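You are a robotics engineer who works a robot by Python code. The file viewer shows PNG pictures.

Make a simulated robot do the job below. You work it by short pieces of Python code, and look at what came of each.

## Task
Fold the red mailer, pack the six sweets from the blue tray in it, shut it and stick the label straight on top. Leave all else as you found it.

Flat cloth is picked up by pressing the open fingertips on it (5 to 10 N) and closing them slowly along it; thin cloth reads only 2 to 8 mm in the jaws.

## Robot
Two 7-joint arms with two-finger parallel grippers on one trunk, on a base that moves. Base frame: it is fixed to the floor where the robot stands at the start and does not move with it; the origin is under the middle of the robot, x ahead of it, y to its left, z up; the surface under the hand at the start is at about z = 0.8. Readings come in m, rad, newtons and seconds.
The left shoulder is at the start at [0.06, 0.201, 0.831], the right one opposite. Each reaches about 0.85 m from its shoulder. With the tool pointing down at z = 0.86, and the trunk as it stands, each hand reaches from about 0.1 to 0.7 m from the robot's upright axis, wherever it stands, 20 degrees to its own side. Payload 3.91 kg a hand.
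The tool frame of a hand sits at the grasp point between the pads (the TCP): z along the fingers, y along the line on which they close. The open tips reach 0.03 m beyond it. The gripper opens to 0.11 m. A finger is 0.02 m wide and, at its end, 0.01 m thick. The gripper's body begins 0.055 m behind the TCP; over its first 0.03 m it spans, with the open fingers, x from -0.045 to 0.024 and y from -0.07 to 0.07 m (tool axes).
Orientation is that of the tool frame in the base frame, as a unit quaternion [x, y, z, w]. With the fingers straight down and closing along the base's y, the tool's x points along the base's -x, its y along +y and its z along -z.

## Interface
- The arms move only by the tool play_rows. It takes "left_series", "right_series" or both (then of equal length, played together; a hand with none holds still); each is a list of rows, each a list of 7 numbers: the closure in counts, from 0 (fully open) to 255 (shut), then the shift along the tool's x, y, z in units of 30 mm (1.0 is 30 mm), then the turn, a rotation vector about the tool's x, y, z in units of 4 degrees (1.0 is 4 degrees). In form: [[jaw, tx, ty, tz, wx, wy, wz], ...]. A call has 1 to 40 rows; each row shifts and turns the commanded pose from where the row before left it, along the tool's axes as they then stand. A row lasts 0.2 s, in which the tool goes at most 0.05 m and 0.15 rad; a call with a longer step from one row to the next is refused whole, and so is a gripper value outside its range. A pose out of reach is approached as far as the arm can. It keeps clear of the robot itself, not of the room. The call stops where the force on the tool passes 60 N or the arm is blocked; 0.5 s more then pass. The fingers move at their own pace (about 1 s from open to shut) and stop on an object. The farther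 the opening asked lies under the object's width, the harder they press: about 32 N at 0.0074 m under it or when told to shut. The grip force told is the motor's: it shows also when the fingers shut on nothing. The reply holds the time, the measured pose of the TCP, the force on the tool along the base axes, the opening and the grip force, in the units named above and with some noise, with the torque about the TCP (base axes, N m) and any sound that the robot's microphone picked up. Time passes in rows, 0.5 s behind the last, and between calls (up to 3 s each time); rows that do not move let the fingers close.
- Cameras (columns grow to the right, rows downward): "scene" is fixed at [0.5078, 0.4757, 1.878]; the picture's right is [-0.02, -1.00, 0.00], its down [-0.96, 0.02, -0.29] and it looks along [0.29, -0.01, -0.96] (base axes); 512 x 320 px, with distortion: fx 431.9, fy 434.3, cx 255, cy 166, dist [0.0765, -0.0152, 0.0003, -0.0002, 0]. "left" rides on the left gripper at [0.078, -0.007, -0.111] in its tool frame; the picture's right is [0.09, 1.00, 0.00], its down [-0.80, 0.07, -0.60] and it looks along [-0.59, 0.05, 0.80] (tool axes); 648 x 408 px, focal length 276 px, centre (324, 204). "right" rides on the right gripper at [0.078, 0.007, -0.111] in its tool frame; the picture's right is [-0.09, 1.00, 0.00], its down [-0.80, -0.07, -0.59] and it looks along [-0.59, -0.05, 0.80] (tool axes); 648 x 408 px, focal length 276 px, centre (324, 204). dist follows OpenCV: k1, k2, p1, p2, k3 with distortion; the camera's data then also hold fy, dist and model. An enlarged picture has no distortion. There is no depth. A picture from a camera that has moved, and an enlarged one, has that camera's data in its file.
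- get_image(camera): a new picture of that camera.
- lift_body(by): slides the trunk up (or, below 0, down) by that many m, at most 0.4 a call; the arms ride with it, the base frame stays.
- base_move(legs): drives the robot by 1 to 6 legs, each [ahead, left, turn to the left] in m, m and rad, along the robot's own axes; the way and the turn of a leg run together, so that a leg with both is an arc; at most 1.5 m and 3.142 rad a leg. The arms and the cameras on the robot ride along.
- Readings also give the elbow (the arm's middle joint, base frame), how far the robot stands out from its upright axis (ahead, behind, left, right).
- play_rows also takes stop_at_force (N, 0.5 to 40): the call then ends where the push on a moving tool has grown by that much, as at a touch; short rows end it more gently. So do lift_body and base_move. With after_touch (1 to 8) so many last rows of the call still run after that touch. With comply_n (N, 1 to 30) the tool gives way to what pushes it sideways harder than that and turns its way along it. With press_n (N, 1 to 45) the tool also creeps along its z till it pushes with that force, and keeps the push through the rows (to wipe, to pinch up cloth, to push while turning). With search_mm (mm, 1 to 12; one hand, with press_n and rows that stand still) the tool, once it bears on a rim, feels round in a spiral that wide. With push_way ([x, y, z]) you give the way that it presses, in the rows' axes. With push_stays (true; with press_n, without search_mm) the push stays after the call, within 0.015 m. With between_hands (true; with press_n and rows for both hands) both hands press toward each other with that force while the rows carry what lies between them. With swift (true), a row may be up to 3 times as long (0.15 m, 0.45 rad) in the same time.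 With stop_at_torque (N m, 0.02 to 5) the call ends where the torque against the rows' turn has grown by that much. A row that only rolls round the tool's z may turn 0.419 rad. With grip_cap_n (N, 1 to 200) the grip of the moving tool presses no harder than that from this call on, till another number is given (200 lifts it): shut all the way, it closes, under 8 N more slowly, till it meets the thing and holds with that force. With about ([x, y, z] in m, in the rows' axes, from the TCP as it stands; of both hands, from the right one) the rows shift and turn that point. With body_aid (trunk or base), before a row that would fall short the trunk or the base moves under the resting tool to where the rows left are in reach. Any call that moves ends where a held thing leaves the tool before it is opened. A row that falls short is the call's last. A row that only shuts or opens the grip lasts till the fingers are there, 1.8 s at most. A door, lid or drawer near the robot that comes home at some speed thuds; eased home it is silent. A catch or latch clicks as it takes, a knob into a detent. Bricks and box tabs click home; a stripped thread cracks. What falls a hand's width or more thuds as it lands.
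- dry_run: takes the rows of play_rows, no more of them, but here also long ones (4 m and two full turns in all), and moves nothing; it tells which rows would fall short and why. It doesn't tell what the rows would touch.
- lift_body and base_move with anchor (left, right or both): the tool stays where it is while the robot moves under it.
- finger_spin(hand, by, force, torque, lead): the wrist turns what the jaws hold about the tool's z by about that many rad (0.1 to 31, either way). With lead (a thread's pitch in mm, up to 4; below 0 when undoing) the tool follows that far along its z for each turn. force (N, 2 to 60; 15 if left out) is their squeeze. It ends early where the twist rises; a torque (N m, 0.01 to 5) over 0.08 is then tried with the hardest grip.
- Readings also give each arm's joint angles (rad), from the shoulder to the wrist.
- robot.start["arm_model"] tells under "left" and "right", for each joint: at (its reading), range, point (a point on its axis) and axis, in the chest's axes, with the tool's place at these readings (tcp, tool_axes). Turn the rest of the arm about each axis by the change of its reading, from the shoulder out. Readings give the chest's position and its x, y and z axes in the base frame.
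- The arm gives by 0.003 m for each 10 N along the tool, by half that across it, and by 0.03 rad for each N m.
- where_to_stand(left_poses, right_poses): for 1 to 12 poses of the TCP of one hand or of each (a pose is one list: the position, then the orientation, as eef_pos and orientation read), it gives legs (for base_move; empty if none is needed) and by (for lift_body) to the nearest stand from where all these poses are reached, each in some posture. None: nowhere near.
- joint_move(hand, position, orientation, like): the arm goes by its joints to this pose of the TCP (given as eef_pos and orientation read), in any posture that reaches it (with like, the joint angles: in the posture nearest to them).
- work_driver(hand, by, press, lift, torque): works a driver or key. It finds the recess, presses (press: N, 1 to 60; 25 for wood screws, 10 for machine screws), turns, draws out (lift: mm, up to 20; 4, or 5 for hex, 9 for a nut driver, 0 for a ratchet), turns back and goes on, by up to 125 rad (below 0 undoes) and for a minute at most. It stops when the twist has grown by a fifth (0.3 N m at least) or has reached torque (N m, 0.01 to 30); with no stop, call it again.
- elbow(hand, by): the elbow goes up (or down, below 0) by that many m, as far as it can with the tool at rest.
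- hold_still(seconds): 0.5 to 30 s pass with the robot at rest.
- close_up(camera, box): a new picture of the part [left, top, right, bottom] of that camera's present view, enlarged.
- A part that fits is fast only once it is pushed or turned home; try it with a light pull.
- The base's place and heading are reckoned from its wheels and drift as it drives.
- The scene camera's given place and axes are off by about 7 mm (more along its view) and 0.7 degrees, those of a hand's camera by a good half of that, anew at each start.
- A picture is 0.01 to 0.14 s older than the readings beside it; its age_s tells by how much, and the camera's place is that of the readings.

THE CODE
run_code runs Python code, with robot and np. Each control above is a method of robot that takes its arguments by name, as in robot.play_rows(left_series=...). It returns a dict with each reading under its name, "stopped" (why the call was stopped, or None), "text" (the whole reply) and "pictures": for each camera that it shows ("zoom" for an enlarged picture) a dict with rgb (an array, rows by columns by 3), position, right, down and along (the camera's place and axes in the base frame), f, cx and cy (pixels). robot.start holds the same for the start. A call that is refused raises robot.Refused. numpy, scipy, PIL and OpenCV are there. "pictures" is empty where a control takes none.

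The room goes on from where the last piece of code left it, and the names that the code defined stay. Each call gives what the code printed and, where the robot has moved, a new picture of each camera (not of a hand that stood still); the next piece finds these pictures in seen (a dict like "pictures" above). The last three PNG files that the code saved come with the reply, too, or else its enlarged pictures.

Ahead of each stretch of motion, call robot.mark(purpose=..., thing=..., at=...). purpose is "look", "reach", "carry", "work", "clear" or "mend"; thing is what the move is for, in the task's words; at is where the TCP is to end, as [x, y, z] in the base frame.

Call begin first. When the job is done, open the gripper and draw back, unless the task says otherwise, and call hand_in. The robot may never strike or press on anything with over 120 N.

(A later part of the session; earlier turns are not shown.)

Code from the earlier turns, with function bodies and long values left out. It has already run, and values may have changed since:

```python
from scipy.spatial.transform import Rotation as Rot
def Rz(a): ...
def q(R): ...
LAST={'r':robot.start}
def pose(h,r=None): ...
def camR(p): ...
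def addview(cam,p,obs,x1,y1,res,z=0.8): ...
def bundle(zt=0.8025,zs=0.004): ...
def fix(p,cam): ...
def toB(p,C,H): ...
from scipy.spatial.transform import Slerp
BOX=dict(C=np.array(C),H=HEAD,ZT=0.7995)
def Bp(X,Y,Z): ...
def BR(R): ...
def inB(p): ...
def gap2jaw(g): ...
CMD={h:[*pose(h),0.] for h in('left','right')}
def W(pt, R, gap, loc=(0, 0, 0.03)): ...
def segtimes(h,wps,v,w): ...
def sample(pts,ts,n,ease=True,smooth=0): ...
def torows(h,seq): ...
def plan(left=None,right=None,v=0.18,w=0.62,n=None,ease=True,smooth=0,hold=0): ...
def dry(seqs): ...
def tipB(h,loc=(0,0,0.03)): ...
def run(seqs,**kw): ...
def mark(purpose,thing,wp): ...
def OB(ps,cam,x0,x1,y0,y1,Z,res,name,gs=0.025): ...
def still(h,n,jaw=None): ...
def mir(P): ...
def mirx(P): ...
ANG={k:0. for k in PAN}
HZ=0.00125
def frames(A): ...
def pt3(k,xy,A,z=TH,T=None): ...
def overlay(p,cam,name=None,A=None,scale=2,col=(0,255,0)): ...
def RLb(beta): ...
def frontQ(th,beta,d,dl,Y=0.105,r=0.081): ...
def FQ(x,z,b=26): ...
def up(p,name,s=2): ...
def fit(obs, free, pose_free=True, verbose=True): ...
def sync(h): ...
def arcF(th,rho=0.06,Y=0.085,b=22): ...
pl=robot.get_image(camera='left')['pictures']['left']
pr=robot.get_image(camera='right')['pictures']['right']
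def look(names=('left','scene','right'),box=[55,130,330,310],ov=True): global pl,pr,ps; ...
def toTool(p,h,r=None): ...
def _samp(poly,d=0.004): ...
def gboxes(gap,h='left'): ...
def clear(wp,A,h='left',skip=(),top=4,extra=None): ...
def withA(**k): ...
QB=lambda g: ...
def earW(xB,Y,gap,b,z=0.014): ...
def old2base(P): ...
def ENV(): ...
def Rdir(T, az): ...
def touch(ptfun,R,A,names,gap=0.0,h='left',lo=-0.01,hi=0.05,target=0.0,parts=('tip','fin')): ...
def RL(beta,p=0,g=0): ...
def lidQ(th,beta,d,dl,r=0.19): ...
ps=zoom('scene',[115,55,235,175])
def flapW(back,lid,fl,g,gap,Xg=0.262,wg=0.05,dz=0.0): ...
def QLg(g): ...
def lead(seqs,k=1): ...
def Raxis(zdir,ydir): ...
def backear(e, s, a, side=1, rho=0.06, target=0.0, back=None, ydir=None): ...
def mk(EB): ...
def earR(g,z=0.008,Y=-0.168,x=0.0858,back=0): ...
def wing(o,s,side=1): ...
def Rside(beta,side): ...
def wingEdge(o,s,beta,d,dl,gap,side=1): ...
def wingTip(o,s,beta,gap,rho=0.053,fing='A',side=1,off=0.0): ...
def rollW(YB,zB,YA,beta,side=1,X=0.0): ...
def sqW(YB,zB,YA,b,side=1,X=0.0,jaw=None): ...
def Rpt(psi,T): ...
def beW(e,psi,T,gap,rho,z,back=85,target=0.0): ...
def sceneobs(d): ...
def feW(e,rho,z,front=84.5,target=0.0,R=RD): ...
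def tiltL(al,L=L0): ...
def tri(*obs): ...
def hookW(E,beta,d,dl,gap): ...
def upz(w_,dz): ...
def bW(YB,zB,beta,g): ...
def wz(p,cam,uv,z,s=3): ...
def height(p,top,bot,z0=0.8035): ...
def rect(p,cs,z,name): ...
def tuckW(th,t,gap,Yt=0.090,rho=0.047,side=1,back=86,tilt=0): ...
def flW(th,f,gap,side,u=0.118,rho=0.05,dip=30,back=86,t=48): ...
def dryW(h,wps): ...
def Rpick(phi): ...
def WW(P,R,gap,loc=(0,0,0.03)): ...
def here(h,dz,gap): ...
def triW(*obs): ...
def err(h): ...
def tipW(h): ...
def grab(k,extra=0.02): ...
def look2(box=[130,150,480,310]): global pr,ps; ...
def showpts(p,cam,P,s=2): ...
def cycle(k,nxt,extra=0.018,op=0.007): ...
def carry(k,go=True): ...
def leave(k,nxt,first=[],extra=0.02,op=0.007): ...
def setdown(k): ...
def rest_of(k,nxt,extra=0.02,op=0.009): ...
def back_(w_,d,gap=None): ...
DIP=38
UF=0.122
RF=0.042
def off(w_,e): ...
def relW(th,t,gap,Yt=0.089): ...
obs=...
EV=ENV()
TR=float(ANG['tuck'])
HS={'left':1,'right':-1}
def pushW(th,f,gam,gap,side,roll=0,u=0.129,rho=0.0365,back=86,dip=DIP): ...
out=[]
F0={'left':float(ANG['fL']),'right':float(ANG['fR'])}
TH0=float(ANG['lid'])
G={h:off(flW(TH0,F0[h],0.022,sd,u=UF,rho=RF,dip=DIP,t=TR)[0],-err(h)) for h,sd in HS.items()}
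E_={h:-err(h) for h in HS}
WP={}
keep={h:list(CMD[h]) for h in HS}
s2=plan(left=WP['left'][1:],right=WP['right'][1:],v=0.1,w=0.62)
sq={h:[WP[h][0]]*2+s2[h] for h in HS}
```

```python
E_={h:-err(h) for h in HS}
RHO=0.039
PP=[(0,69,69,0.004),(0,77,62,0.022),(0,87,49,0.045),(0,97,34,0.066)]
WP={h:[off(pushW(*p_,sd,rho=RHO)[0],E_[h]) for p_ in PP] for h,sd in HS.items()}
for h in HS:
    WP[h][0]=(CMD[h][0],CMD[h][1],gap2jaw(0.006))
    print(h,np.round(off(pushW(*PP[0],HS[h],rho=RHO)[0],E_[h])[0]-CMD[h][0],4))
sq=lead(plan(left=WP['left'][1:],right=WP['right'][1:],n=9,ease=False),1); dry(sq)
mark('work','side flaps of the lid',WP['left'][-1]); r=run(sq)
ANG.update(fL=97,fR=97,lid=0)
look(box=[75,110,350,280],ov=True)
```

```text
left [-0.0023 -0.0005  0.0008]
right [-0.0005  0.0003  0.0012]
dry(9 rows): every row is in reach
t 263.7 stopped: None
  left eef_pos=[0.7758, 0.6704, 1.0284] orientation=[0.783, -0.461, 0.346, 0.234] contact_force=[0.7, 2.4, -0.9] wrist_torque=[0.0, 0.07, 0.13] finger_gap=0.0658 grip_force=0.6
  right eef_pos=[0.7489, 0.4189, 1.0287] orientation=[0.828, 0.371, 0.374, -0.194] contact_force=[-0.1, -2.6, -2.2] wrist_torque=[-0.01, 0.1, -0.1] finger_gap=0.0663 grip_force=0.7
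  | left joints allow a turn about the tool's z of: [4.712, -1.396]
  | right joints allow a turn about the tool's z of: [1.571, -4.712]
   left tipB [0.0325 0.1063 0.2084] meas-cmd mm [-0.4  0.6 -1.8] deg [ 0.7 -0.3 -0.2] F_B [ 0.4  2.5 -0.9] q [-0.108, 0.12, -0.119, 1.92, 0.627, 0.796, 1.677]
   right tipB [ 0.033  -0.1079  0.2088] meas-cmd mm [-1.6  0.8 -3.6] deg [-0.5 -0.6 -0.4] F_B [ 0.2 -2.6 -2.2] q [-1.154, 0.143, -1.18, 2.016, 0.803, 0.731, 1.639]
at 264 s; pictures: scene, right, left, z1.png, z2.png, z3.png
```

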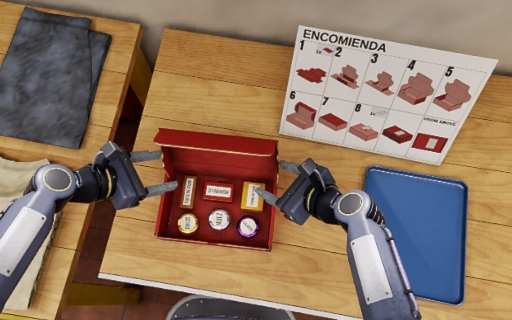

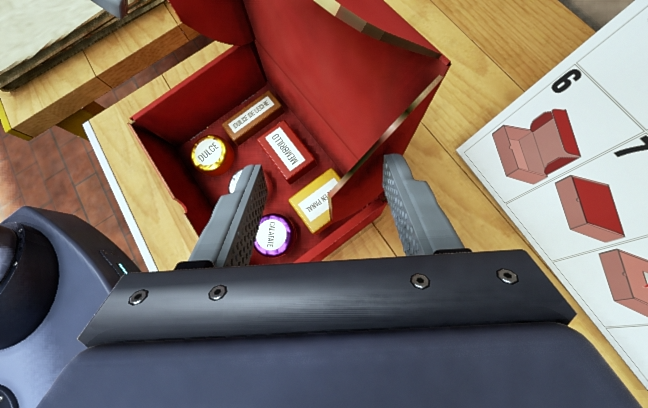

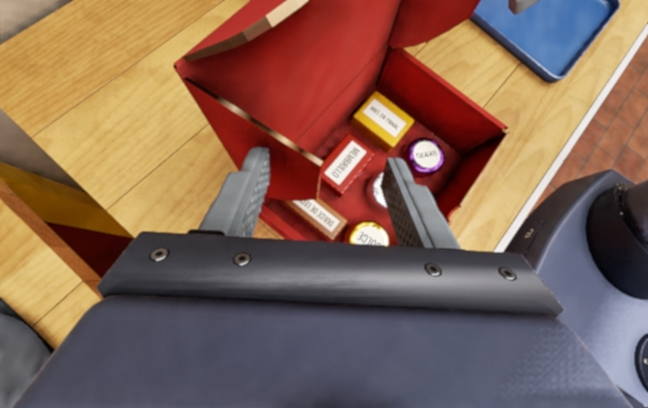

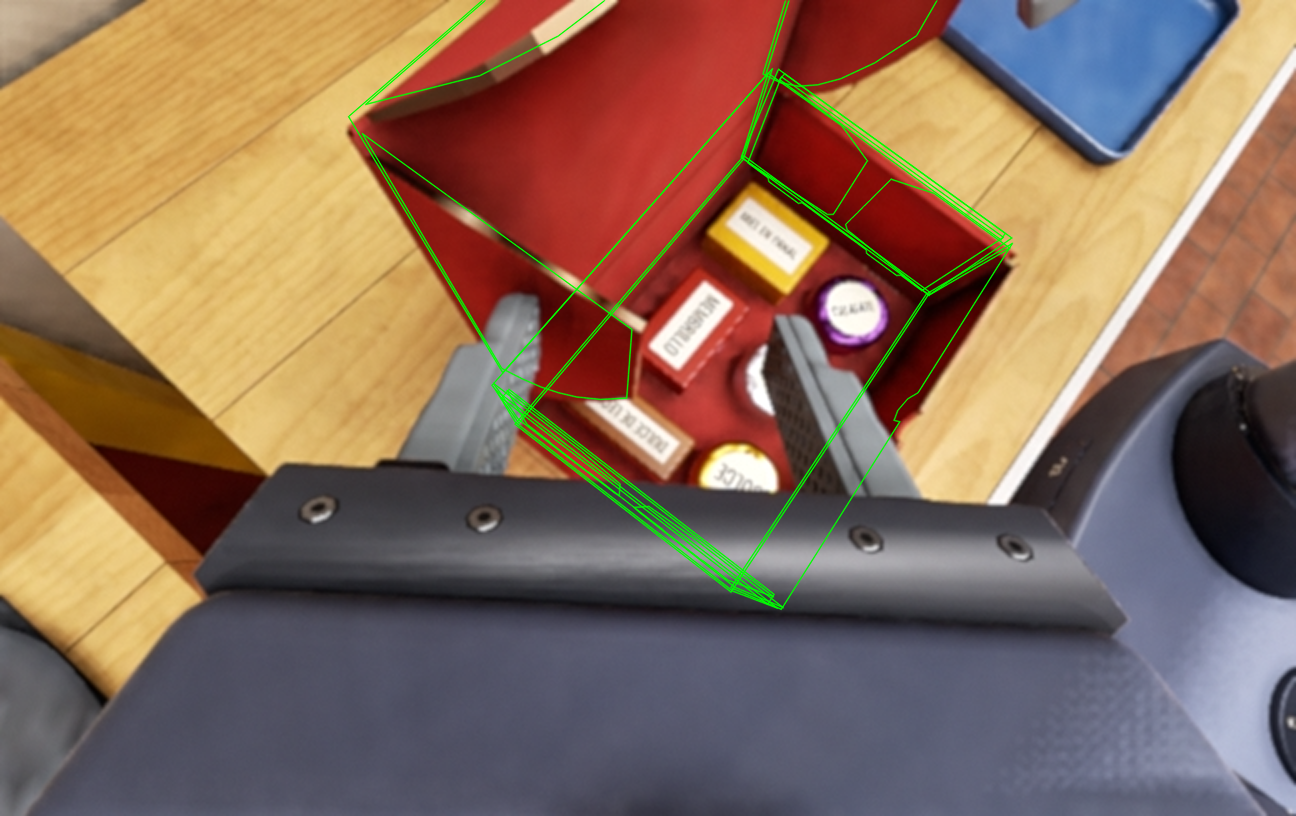

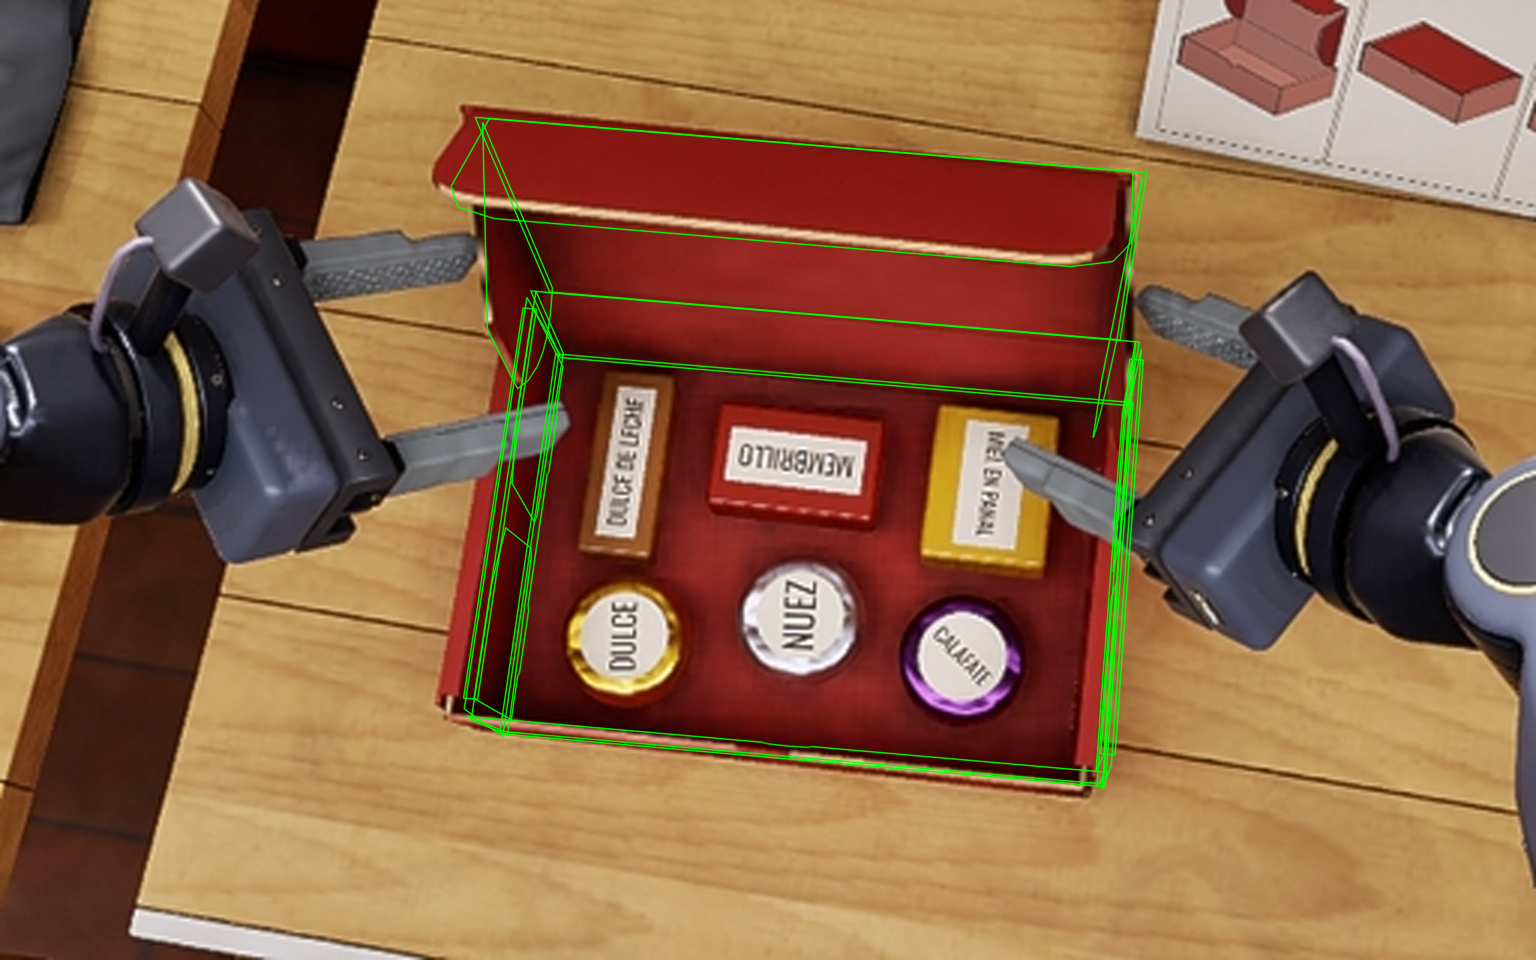

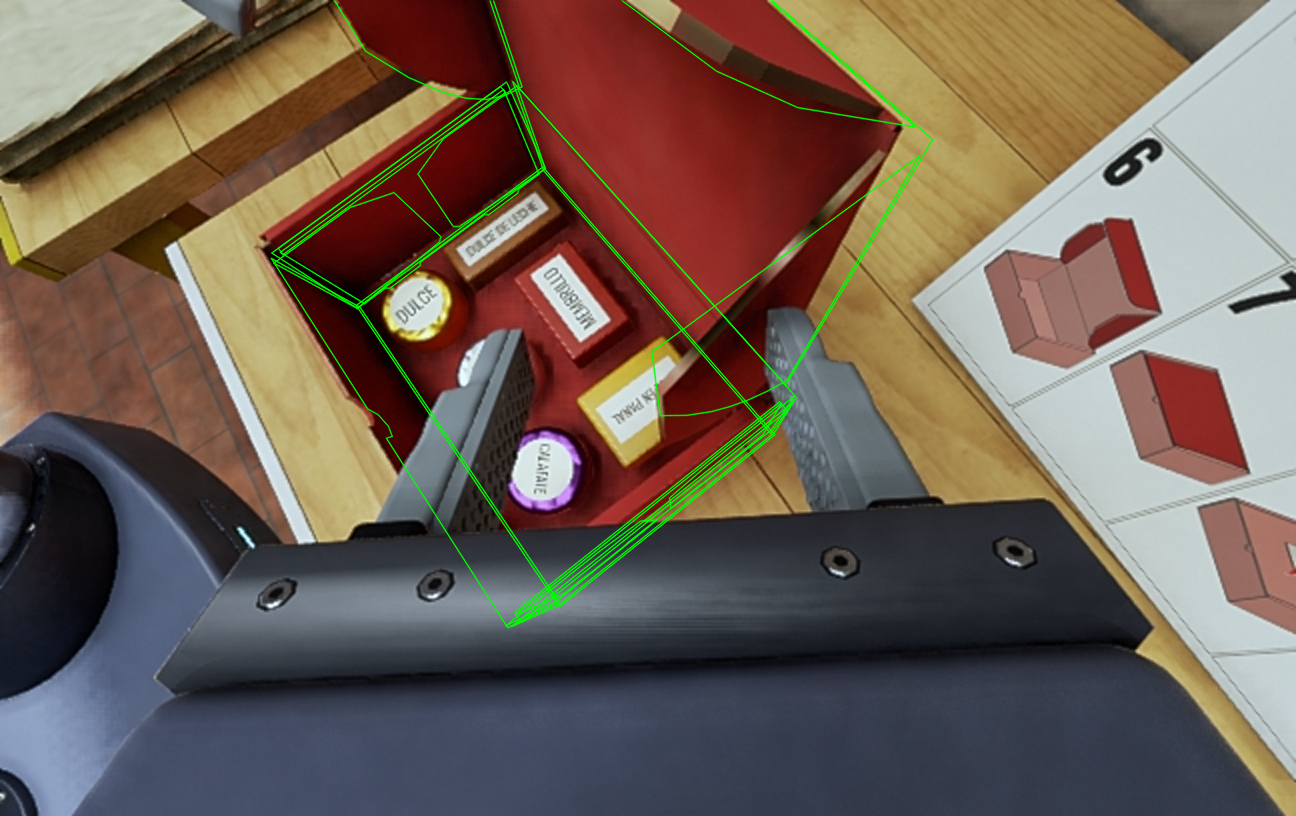

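```python
obs=sceneobs(dict(fwL=(446,718),fwR=(1086,792),lidR=(1133,172),lidL=(462,105),fL=(492,322)))
obs+=[(ps,'scene','front',(-0.1683,-0.0105),(792,755),3,HZ),(ps,'scene','front',(-0.1683,0.0105),(738,749),3,HZ),(ps,'scene','floor',(-0.046,-0.1255),(1073,708),3),
(pl,'left','lid',(0.339,0.123),(350,128),2,HZ),(pl,'left','fL',(0.307,0.195),(646,326),2,HZ),(pl,'left','fL',(0.243,0.195),(636,393),2,HZ),(pl,'left','front',(-0.1683,-0.1313),(1013,260),2,HZ),
(pr,'right','lid',(0.339,-0.123),(898,128),2,HZ),(pr,'right','fR',(0.307,-0.195),(660,392),2,HZ),(pr,'right','fR',(0.243,-0.195),(664,441),2,HZ),(pr,'right','front',(-0.1683,0.1313),(259,241),2,HZ)]
fit(obs,['lid','fL','fR']); EV=ENV()
def contact(h):
    sd=HS[h]; g=LAST['r'][h+'_finger_gap']; P=tipB(h,(0.009,-sd*g/2,0.03)); R,t=frames(ANG)['fL' if sd>0 else 'fR']; Q=R.T@(P-t); return P,np.round([Q[0]-0.1695,abs(Q[1])-0.123,Q[2]],4)
for h in HS: print(h,contact(h))
```

```text
shift mm [-2.8  7.3] dH -1.11 {'lid': np.float64(-0.5), 'fL': np.float64(104.6), 'fR': np.float64(85.4)} res mm [-0.8  0.6 -0.5 -1.5 -0.4  3.9 -0.2  3.7  1.4  1.1 -1.2  0.6 -0.1  0.8
  0.8 -2.6 -5.1 -0.2 -3.7 -1.6 -3.2 -0.2  1.5  0.1  1.3  1.3 -0.6 -0.3
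 -0.4  1.1  1.6  5.7]
{'C': array([0.73914745, 0.55499243]), 'H': np.float64(-7.254568056432955), 'ZT': 0.8005}
left (array([0.0646, 0.1142, 0.2136]), array([ 1.279e-01,  3.980e-02, -1.000e-04]))
right (array([ 0.0699, -0.1277,  0.2143]), array([ 0.129 ,  0.0339, -0.0007]))
at 264 s; pictures: none, as the robot has not moved
```

```python
E_={h:-err(h) for h in HS}
CU={'left':(0.128,0.040),'right':(0.129,0.034)}
def closeW(h,th,f,gam,roll,gap): return off(pushW(th,f,gam,gap,HS[h],roll,u=CU[h][0],rho=CU[h][1])[0],E_[h])
print([np.round(closeW(h,ANG['lid'],ANG['fL' if h=='left' else 'fR'],34,0,0.066)[0]-CMD[h][0],4) for h in HS])
WP={'left':[closeW('left',*p_) for p_ in [(1,105,34,0,0.066),(6,105,33,1,0.066),(14,104,32,3,0.066),(22,104,31,5,0.066)]],
    'right':[closeW('right',*p_) for p_ in [(1,91,34,0,0.066),(6,95,33,1,0.066),(14,96,32,3,0.066),(22,96,31,5,0.066)]]}
sq={h:[WP[h][0],WP[h][1]]+[((WP[h][1][0]+WP[h][2][0])/2,WP[h][1][1],WP[h][1][2]),WP[h][2],((WP[h][2][0]+WP[h][3][0])/2,WP[h][2][1],WP[h][2][2]),WP[h][3]] for h in HS}
dry(sq)
mark('work','lid of the mailer',WP['left'][-1]); r=run(sq)
ANG.update(fL=104,fR=96,lid=22)
look(box=[75,110,350,280],ov=True)
```

```text
[array([-0.0001,  0.0007,  0.0002]), array([0.0002, 0.001 , 0.0005])]
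dry(6 rows): every row is in reach
t 265.5 stopped: None
  left eef_pos=[0.7273, 0.68, 1.0041] orientation=[0.748, -0.497, 0.374, 0.232] contact_force=[0.5, 0.8, 0.5] wrist_torque=[0.02, -0.03, 0.05] finger_gap=0.0657 grip_force=0.4
  right eef_pos=[0.6995, 0.4296, 1.0066] orientation=[0.805, 0.396, 0.403, -0.18] contact_force=[-0.9, -1.0, 0.5] wrist_torque=[0.01, -0.05, -0.05] finger_gap=0.0661 grip_force=0.4
  | left joints allow a turn about the tool's z of: [4.363, -1.571]
  | right joints allow a turn about the tool's z of: [1.396, -6.283]
   left tipB [-0.015   0.1024  0.1852] meas-cmd mm [-0.9  0.6 -1.5] deg [ 0.5 -0.4 -0.3] F_B [0.4 0.9 0.5] q [-0.045, 0.03, -0.14, 2.115, 0.763, 0.775, 1.358]
   right tipB [-0.0107 -0.1093  0.1878] meas-cmd mm [-2.8  0.2 -3.4] deg [-0.6 -0.6 -0.2] F_B [-0.8 -1.1  0.5] q [-1.253, -0.119, -1.129, 2.239, 0.572, 0.459, 1.712]
at 265 s; pictures: scene, right, left, z1.png, z2.png, z3.png
```

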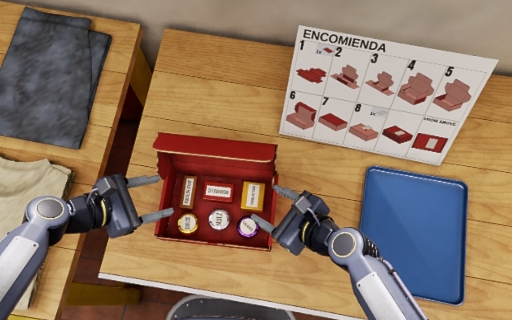

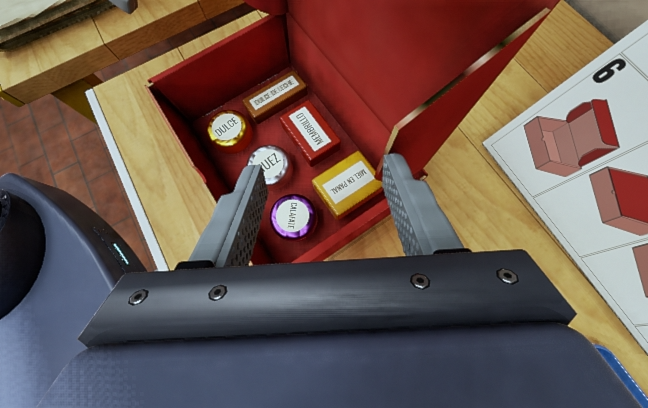

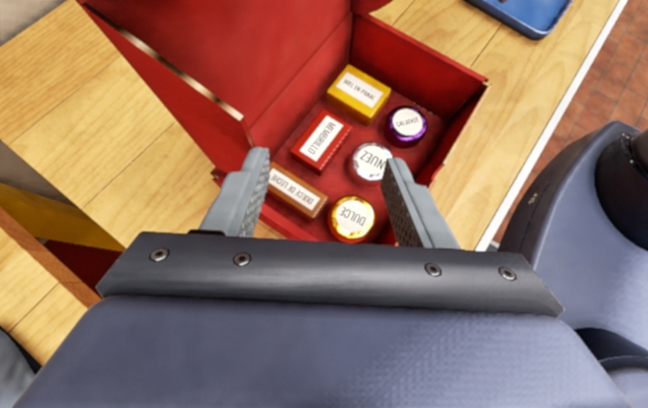

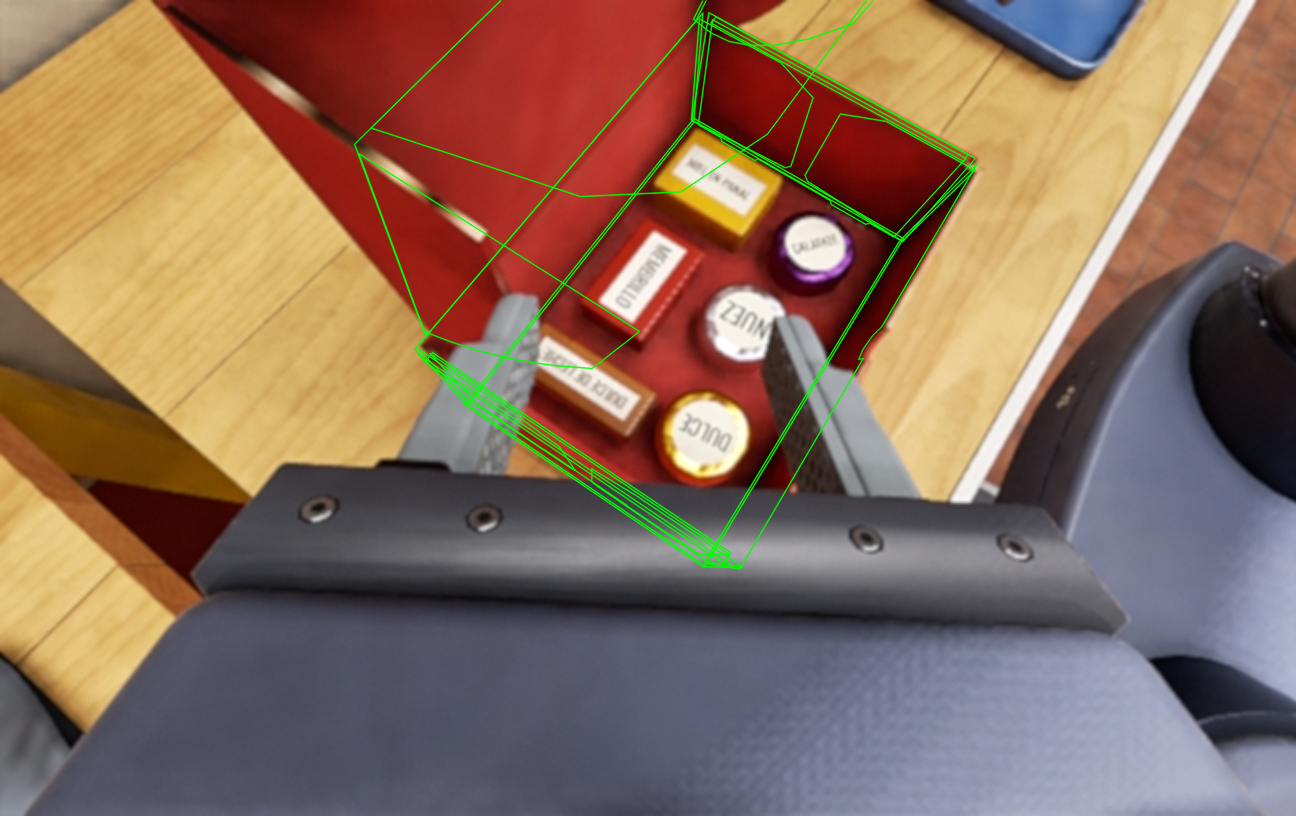

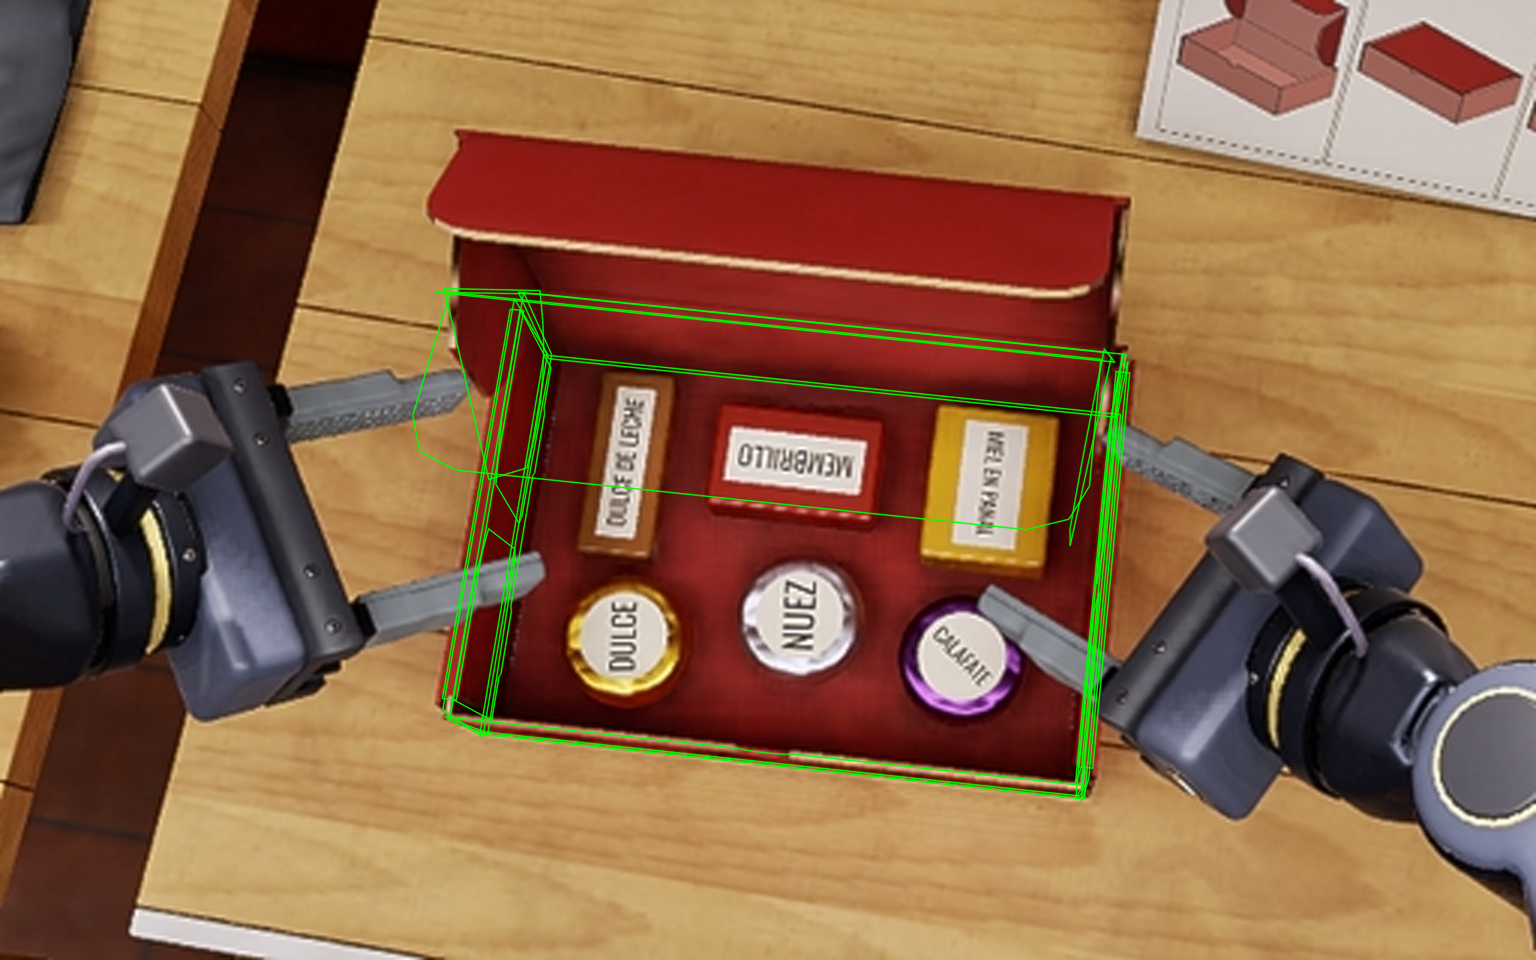

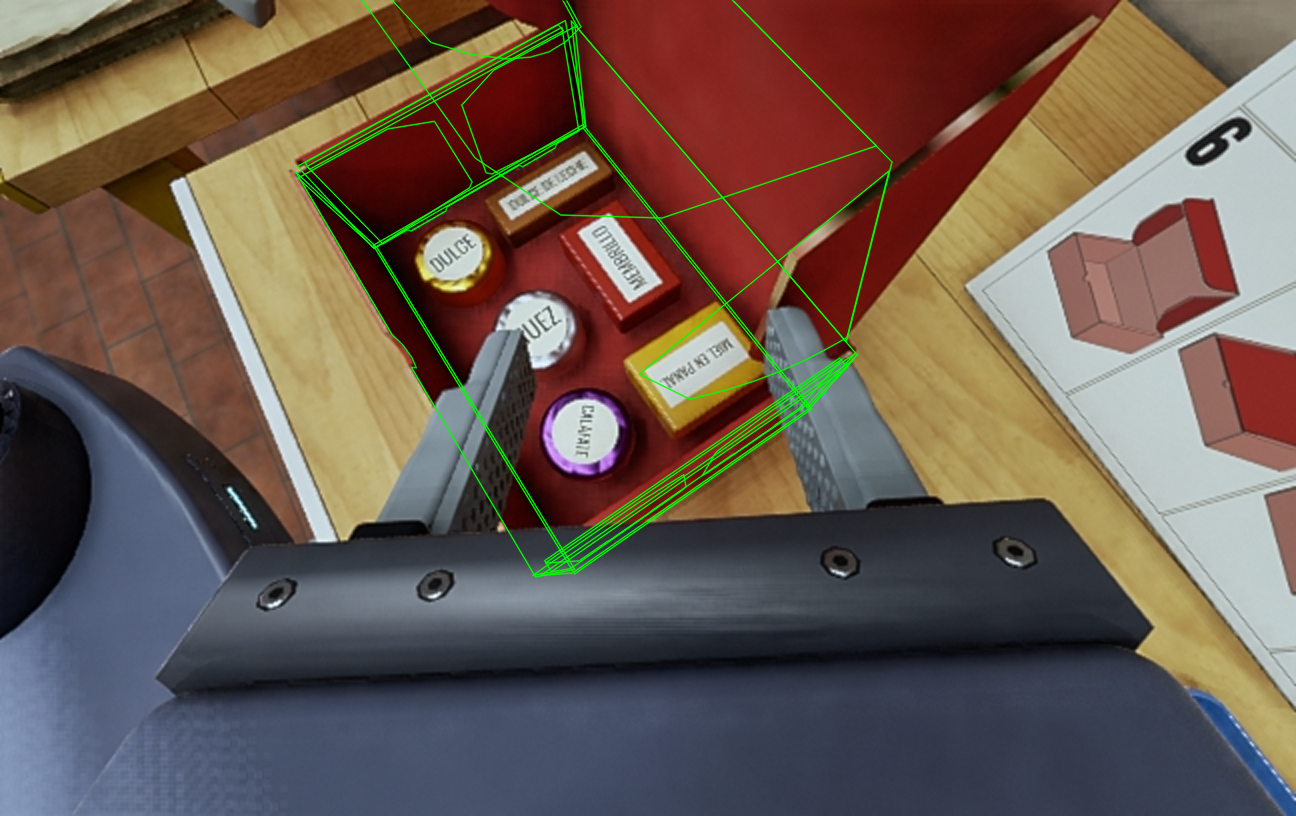

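```python
obs=sceneobs(dict(fwL=(446,718),fwR=(1086,792),lidR=(1129,199),lidL=(456,130),fL=(455,352)))
obs+=[(ps,'scene','front',(-0.1683,-0.0105),(791,755),3,HZ),(ps,'scene','front',(-0.1683,0.0105),(738,749),3,HZ),(ps,'scene','floor',(-0.046,-0.1255),(1073,708),3),
(pl,'left','fL',(0.307,0.195),(484,238),2,HZ),(pl,'left','front',(-0.1683,-0.1313),(976,165),2,HZ),
(pr,'right','fR',(0.307,-0.195),(790,258),2,HZ),(pr,'right','front',(-0.1683,0.1313),(295,173),2,HZ)]
fit(obs,['lid','fL','fR']); EV=ENV()
def Lgrip(th,side,Yr=0.108,clr=0.0,gam=-6,gap=0.054,u=0.128,back=86,f=107,dip=DIP):
    A=withA(back=back,lid=th,fL=f,fR=f,tuck=TR)
    R=Rz(-BOX['H'])@flW(th,gam,0,side,dip=dip,back=back)[0][1]
    P=pt3('lid',(0.1695+u,side*Yr),A,-clr)
    return W(P,R,gap,(0,-side*gap/2,0.03)),A
E_={h:-err(h) for h in HS}; WP={}
for h,sd in HS.items():
    c=CMD[h]; ey=BR(np.eye(3))[:,1]*sd; a=Lgrip(-0.5,sd,Yr=0.176,clr=0.007,gam=0)[0]; b=Lgrip(-0.5,sd,Yr=0.135,clr=0.007)[0]; g=Lgrip(-0.5,sd,clr=0.005)[0]
    Rs=Slerp([0,1],Rot.from_matrix([c[1],a[1]]))
    m=(c[0]+ey*0.062+BR(np.eye(3))@[0.028,0,0.016],Rs(0.55).as_matrix(),gap2jaw(0.058))
    WP[h]=[m]+[off(w_,E_[h]) for w_ in (a,b,g)]
sq=plan(left=WP['left'],right=WP['right'],v=0.1,w=0.6)
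for h in HS:
    print(h,[min(clear(x,withA(lid=0,fL=55,fR=55),h,extra=EV,top=1))[:3] for x in sq[h]])
    print([np.round(inB(x[0]+x[1][:,2]*0.03),3).tolist() for x in sq[h]])
    for th in (0,20,40,57):
        w_,A=Lgrip(th,HS[h]); print(th,np.round(inB(w_[0]),3),clear(w_,A,h,extra=EV,top=6))
dry(sq)
for h in HS: dryW(h,WP[h]+[Lgrip(th,HS[h])[0] for th in (15,30,45,57)])
```

```text
shift mm [ 0.  -0.1] dH -0.01 {'lid': np.float64(2.8), 'fL': np.float64(94.1), 'fR': np.float64(92.1)} res mm [-0.7  0.6 -0.4 -1.5  0.3  3.1  0.3  3.4  1.1 -0.2 -0.7  0.6 -0.   0.8
  0.8 -2.6 -4.1 -1.6  1.4 -0.   1.3 -1.  -0.7  0. ]
{'C': array([0.73915161, 0.55491103]), 'H': np.float64(-7.267635237758106), 'ZT': 0.8005}
left [(23.4, 'finm', 'fL'), (11.7, 'finm', 'fL'), (2.9, 'finm', 'fL'), (-2.3, 'tipm', 'fL'), (1.9, 'tipm', 'fL'), (11.8, 'tipm', 'fL'), (16.8, 'tipp', 'fL'), (0.4, 'tipp', 'fL'), (6.1, 'tipp', 'fL'), (-3.8, 'tipp', 'fL'), (-5.1, 'tipp', 'fL'), (-4.0, 'finp', 'fL'), (-0.5, 'finp', 'fL')]
[[-0.011, 0.11, 0.189], [-0.006, 0.125, 0.193], [-0.0, 0.141, 0.197], [0.005, 0.157, 0.202], [0.019, 0.163, 0.204], [0.036, 0.166, 0.207], [0.052, 0.169, 0.209], [0.069, 0.172, 0.211], [0.086, 0.175, 0.214], [0.086, 0.157, 0.214], [0.086, 0.138, 0.214], [0.084, 0.12, 0.214], [0.084, 0.11, 0.214]]
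0 [0.08  0.134 0.231] [(-0.3, 'tipm', 'lid'), (1.0, 'tipp', 'fL'), (1.4, 'finm', 'lid'), (1.6, 'finm', 'fL'), (1.6, 'tipm', 'fL'), (14.1, 'finm', 'tuck')]
20 [0.031 0.134 0.217] [(-0.3, 'tipm', 'lid'), (1.0, 'tipp', 'fL'), (1.4, 'finm', 'lid'), (1.6, 'finm', 'fL'), (1.6, 'tipm', 'fL'), (14.1, 'finm', 'tuck')]
40 [-0.012  0.134  0.188] [(-0.3, 'tipm', 'lid'), (1.0, 'tipp', 'fL'), (1.4, 'finm', 'lid'), (1.6, 'finm', 'fL'), (1.6, 'tipm', 'fL'), (14.1, 'finm', 'tuck')]
57 [-0.038  0.134  0.153] [(-0.3, 'tipm', 'lid'), (1.0, 'tipp', 'fL'), (1.4, 'finm', 'lid'), (1.6, 'finm', 'fL'), (1.6, 'tipm', 'fL'), (14.1, 'finm', 'tuck')]
right [(15.6, 'finp', 'fR'), (4.5, 'finp', 'fR'), (-1.0, 'tipp', 'fR'), (0.4, 'tipp', 'fR'), (8.6, 'tipp', 'fR'), (17.7, 'tipp', 'fR'), (13.1, 'tipm', 'fR'), (1.8, 'tipm', 'fR'), (6.2, 'tipm', 'fR'), (-4.1, 'tipm', 'fR'), (-5.8, 'tipm', 'fR'), (-3.7, 'finm', 'fR'), (-0.4, 'finm', 'fR')]
[[-0.005, -0.116, 0.193], [-0.0, -0.132, 0.197], [0.005, -0.147, 0.201], [0.01, -0.163, 0.206], [0.023, -0.169, 0.208], [0.04, -0.171, 0.21], [0.056, -0.172, 0.212], [0.073, -0.174, 0.214], [0.087, -0.174, 0.216], [0.087, -0.156, 0.215], [0.087, -0.138, 0.215], [0.086, -0.12, 0.216], [0.085, -0.111, 0.216]]
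0 [ 0.08  -0.134  0.231] [(-0.4, 'tipp', 'lid'), (1.0, 'tipm', 'fR'), (1.3, 'finp', 'lid'), (1.6, 'finp', 'fR'), (1.6, 'tipp', 'fR'), (14.1, 'finp', 'tuck')]
20 [ 0.031 -0.134  0.217] [(-0.4, 'tipp', 'lid'), (1.0, 'tipm', 'fR'), (1.3, 'finp', 'lid'), (1.6, 'finp', 'fR'), (1.6, 'tipp', 'fR'), (14.1, 'finp', 'tuck')]
40 [-0.012 -0.134  0.188] [(-0.4, 'tipp', 'lid'), (1.0, 'tipm', 'fR'), (1.3, 'finp', 'lid'), (1.6, 'finp', 'fR'), (1.6, 'tipp', 'fR'), (14.1, 'finp', 'tuck')]
57 [-0.038 -0.134  0.153] [(-0.4, 'tipp', 'lid'), (1.0, 'tipm', 'fR'), (1.3, 'finp', 'lid'), (1.6, 'finp', 'fR'), (1.6, 'tipp', 'fR'), (14.1, 'finp', 'tuck')]
dry(13 rows): every row is in reach
left 8 every row is in reach
right 8 every row is in reach
at 265 s; pictures: scene
```

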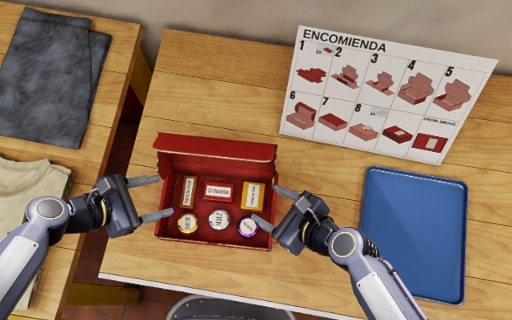

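```python
import inspect
look(box=[75,110,350,280],ov=False)
```

```text
at 265 s; pictures: z1.png, z2.png, z3.png
```

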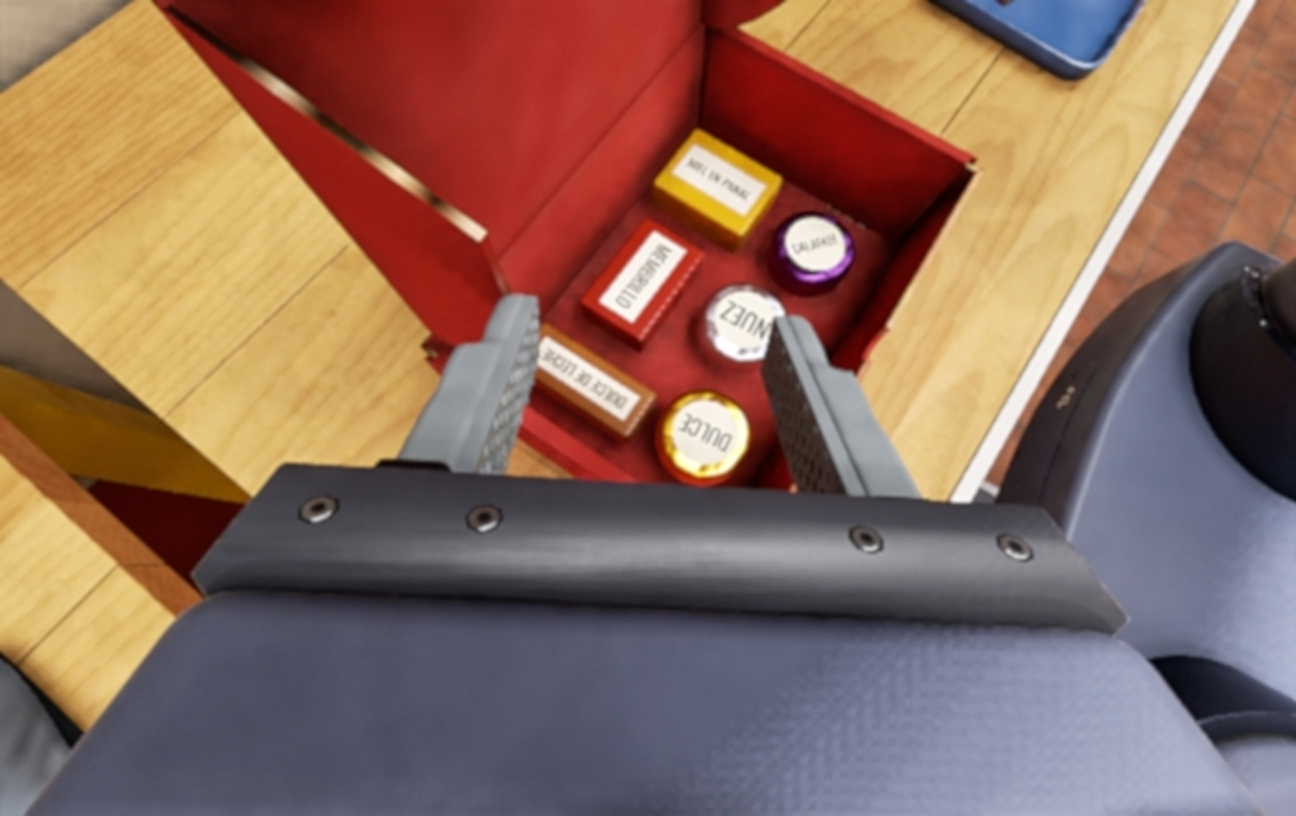

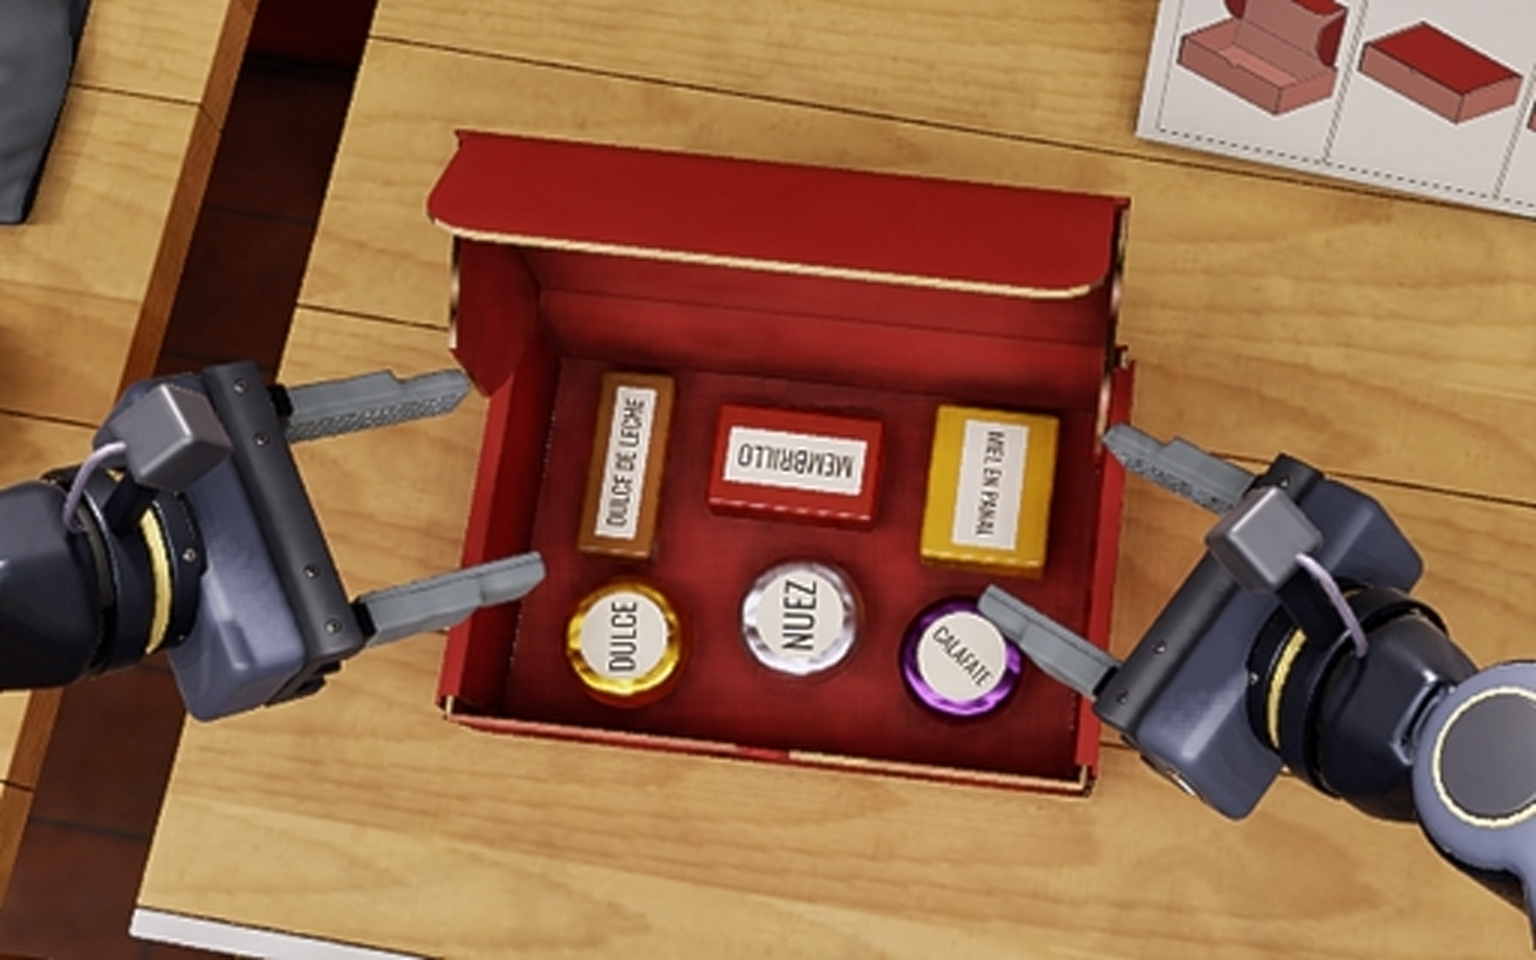

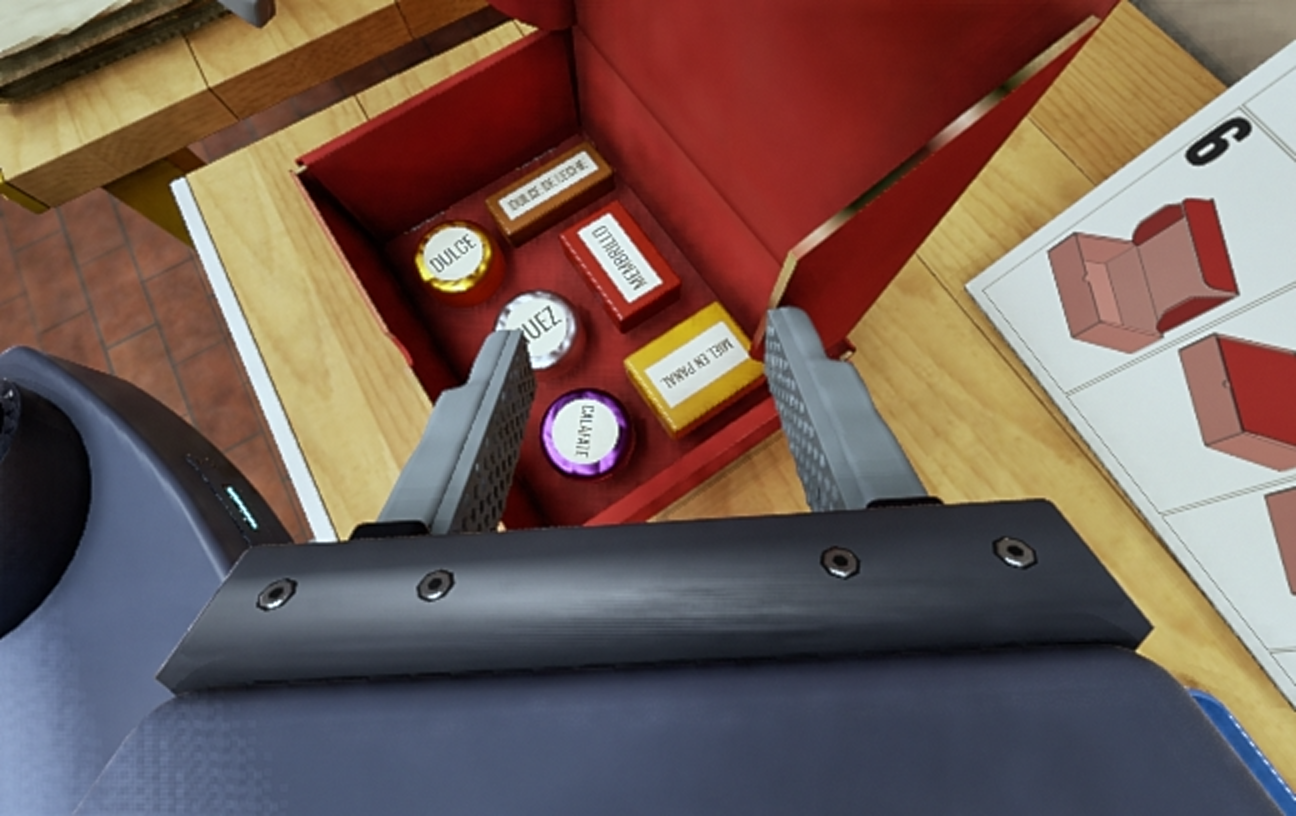

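```python
for h in HS:
    print(h,'now tipB',tipB(h),'err',np.round(err(h)*1000,1),'E_',np.round(E_[h]*1000,1))
    for w_ in WP[h]:
        print('  ',np.round(inB(w_[0]+w_[1][:,2]*0.03),4), np.round(Rz(-BOX['H'])@w_[1][:,2],2), round(0.11*(1-w_[2]/255),3))
Yw=BR(np.eye(3))[:,1]
WP2={}
for h,s in HS.items():
    a,b,c,d=WP[h]
    WP2[h]=[off(a,Yw*s*0.009),off(b,Yw*s*0.010),off(c,Yw*s*0.002),d]
sq=plan(left=WP2['left'],right=WP2['right'],v=0.12,w=0.5,hold=1)
for h,s in HS.items():
    for i,w_ in enumerate(sq[h]):
        wa=off(w_,-E_[h])
        print(h,i,[clear(wa,withA(fL=f,fR=f),h,top=1,extra=EV)[0] for f in (50,60,90)])
dry(sq)
```

```text
left now tipB [-0.0151  0.1024  0.1852] err [-0.9  0.6 -1.5] E_ [ 0.9 -0.6  1.5]
   [0.0064 0.1611 0.2026] [ 0.17 -0.77 -0.62] 0.058
   [0.0855 0.1755 0.2137] [-0.05 -0.79 -0.61] 0.054
   [0.0857 0.1374 0.2137] [-0.13 -0.78 -0.61] 0.054
   [0.0837 0.1104 0.2138] [-0.13 -0.78 -0.61] 0.054
right now tipB [-0.0107 -0.1093  0.1878] err [-2.8  0.2 -3.4] E_ [ 2.8 -0.2  3.4]
   [ 0.0123 -0.1681  0.207 ] [ 0.17  0.77 -0.62] 0.058
   [ 0.0873 -0.1759  0.2155] [-0.05  0.79 -0.61] 0.054
   [ 0.0875 -0.1377  0.2155] [-0.13  0.78 -0.61] 0.054
   [ 0.0855 -0.1107  0.2157] [-0.13  0.78 -0.61] 0.054
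left 0 [(24.0, 'finm', 'fL'), (12.9, 'finm', 'fL'), (0.6, 'tipm', 'fL')]
left 1 [(9.9, 'finm', 'fL'), (-0.2, 'finm', 'fL'), (14.2, 'tipm', 'fL')]
left 2 [(3.6, 'tipm', 'fL'), (-2.6, 'tipm', 'fL'), (30.5, 'tipm', 'fL')]
left 3 [(2.1, 'tipm', 'fL'), (11.1, 'tipm', 'fL'), (47.0, 'tipm', 'fL')]
left 4 [(10.5, 'tipm', 'fL'), (21.7, 'tipm', 'fL'), (47.0, 'tipp', 'fL')]
left 5 [(22.5, 'tipp', 'fL'), (18.0, 'tipp', 'fL'), (45.1, 'tipp', 'fL')]
left 6 [(5.3, 'tipp', 'fL'), (14.0, 'tipp', 'fL'), (49.6, 'tipp', 'fL')]
left 7 [(11.1, 'tipp', 'fL'), (23.6, 'tipp', 'fL'), (55.8, 'tipp', 'fL')]
left 8 [(-1.0, 'tipp', 'fL'), (8.2, 'tipp', 'fL'), (36.9, 'tipp', 'fL')]
left 9 [(-5.8, 'tipp', 'fL'), (-5.1, 'tipp', 'fL'), (16.5, 'tipp', 'fL')]
left 10 [(-4.7, 'finp', 'fL'), (-6.3, 'finp', 'fL'), (-3.6, 'tipp', 'fL')]
left 11 [(-1.0, 'finp', 'fL'), (-5.2, 'finp', 'fL'), (-6.2, 'tipp', 'fL')]
left 12 [(-1.0, 'finp', 'fL'), (-5.2, 'finp', 'fL'), (-6.2, 'tipp', 'fL')]
right 0 [(17.5, 'finp', 'fR'), (6.5, 'finp', 'fR'), (4.8, 'tipp', 'fR')]
right 1 [(4.0, 'finp', 'fR'), (-1.1, 'tipp', 'fR'), (20.4, 'tipp', 'fR')]
right 2 [(-1.8, 'tipp', 'fR'), (0.3, 'tipp', 'fR'), (36.3, 'tipp', 'fR')]
right 3 [(6.5, 'tipp', 'fR'), (17.1, 'tipp', 'fR'), (52.5, 'tipp', 'fR')]
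right 4 [(16.0, 'tipp', 'fR'), (27.3, 'tipp', 'fR'), (50.2, 'tipm', 'fR')]
right 5 [(20.6, 'tipm', 'fR'), (18.4, 'tipm', 'fR'), (48.3, 'tipm', 'fR')]
right 6 [(6.2, 'tipm', 'fR'), (15.8, 'tipm', 'fR'), (51.6, 'tipm', 'fR')]
right 7 [(11.7, 'tipm', 'fR'), (24.2, 'tipm', 'fR'), (55.8, 'tipm', 'fR')]
right 8 [(-1.9, 'tipm', 'fR'), (7.2, 'tipm', 'fR'), (35.8, 'tipm', 'fR')]
right 9 [(-5.7, 'tipm', 'fR'), (-5.2, 'tipm', 'fR'), (15.9, 'tipm', 'fR')]
right 10 [(-4.7, 'finm', 'fR'), (-6.5, 'finm', 'fR'), (-3.8, 'tipm', 'fR')]
right 11 [(-1.0, 'finm', 'fR'), (-5.2, 'finm', 'fR'), (-6.2, 'tipm', 'fR')]
right 12 [(-1.0, 'finm', 'fR'), (-5.2, 'finm', 'fR'), (-6.2, 'tipm', 'fR')]
dry(13 rows): every row is in reach
at 265 s; pictures: scene
```

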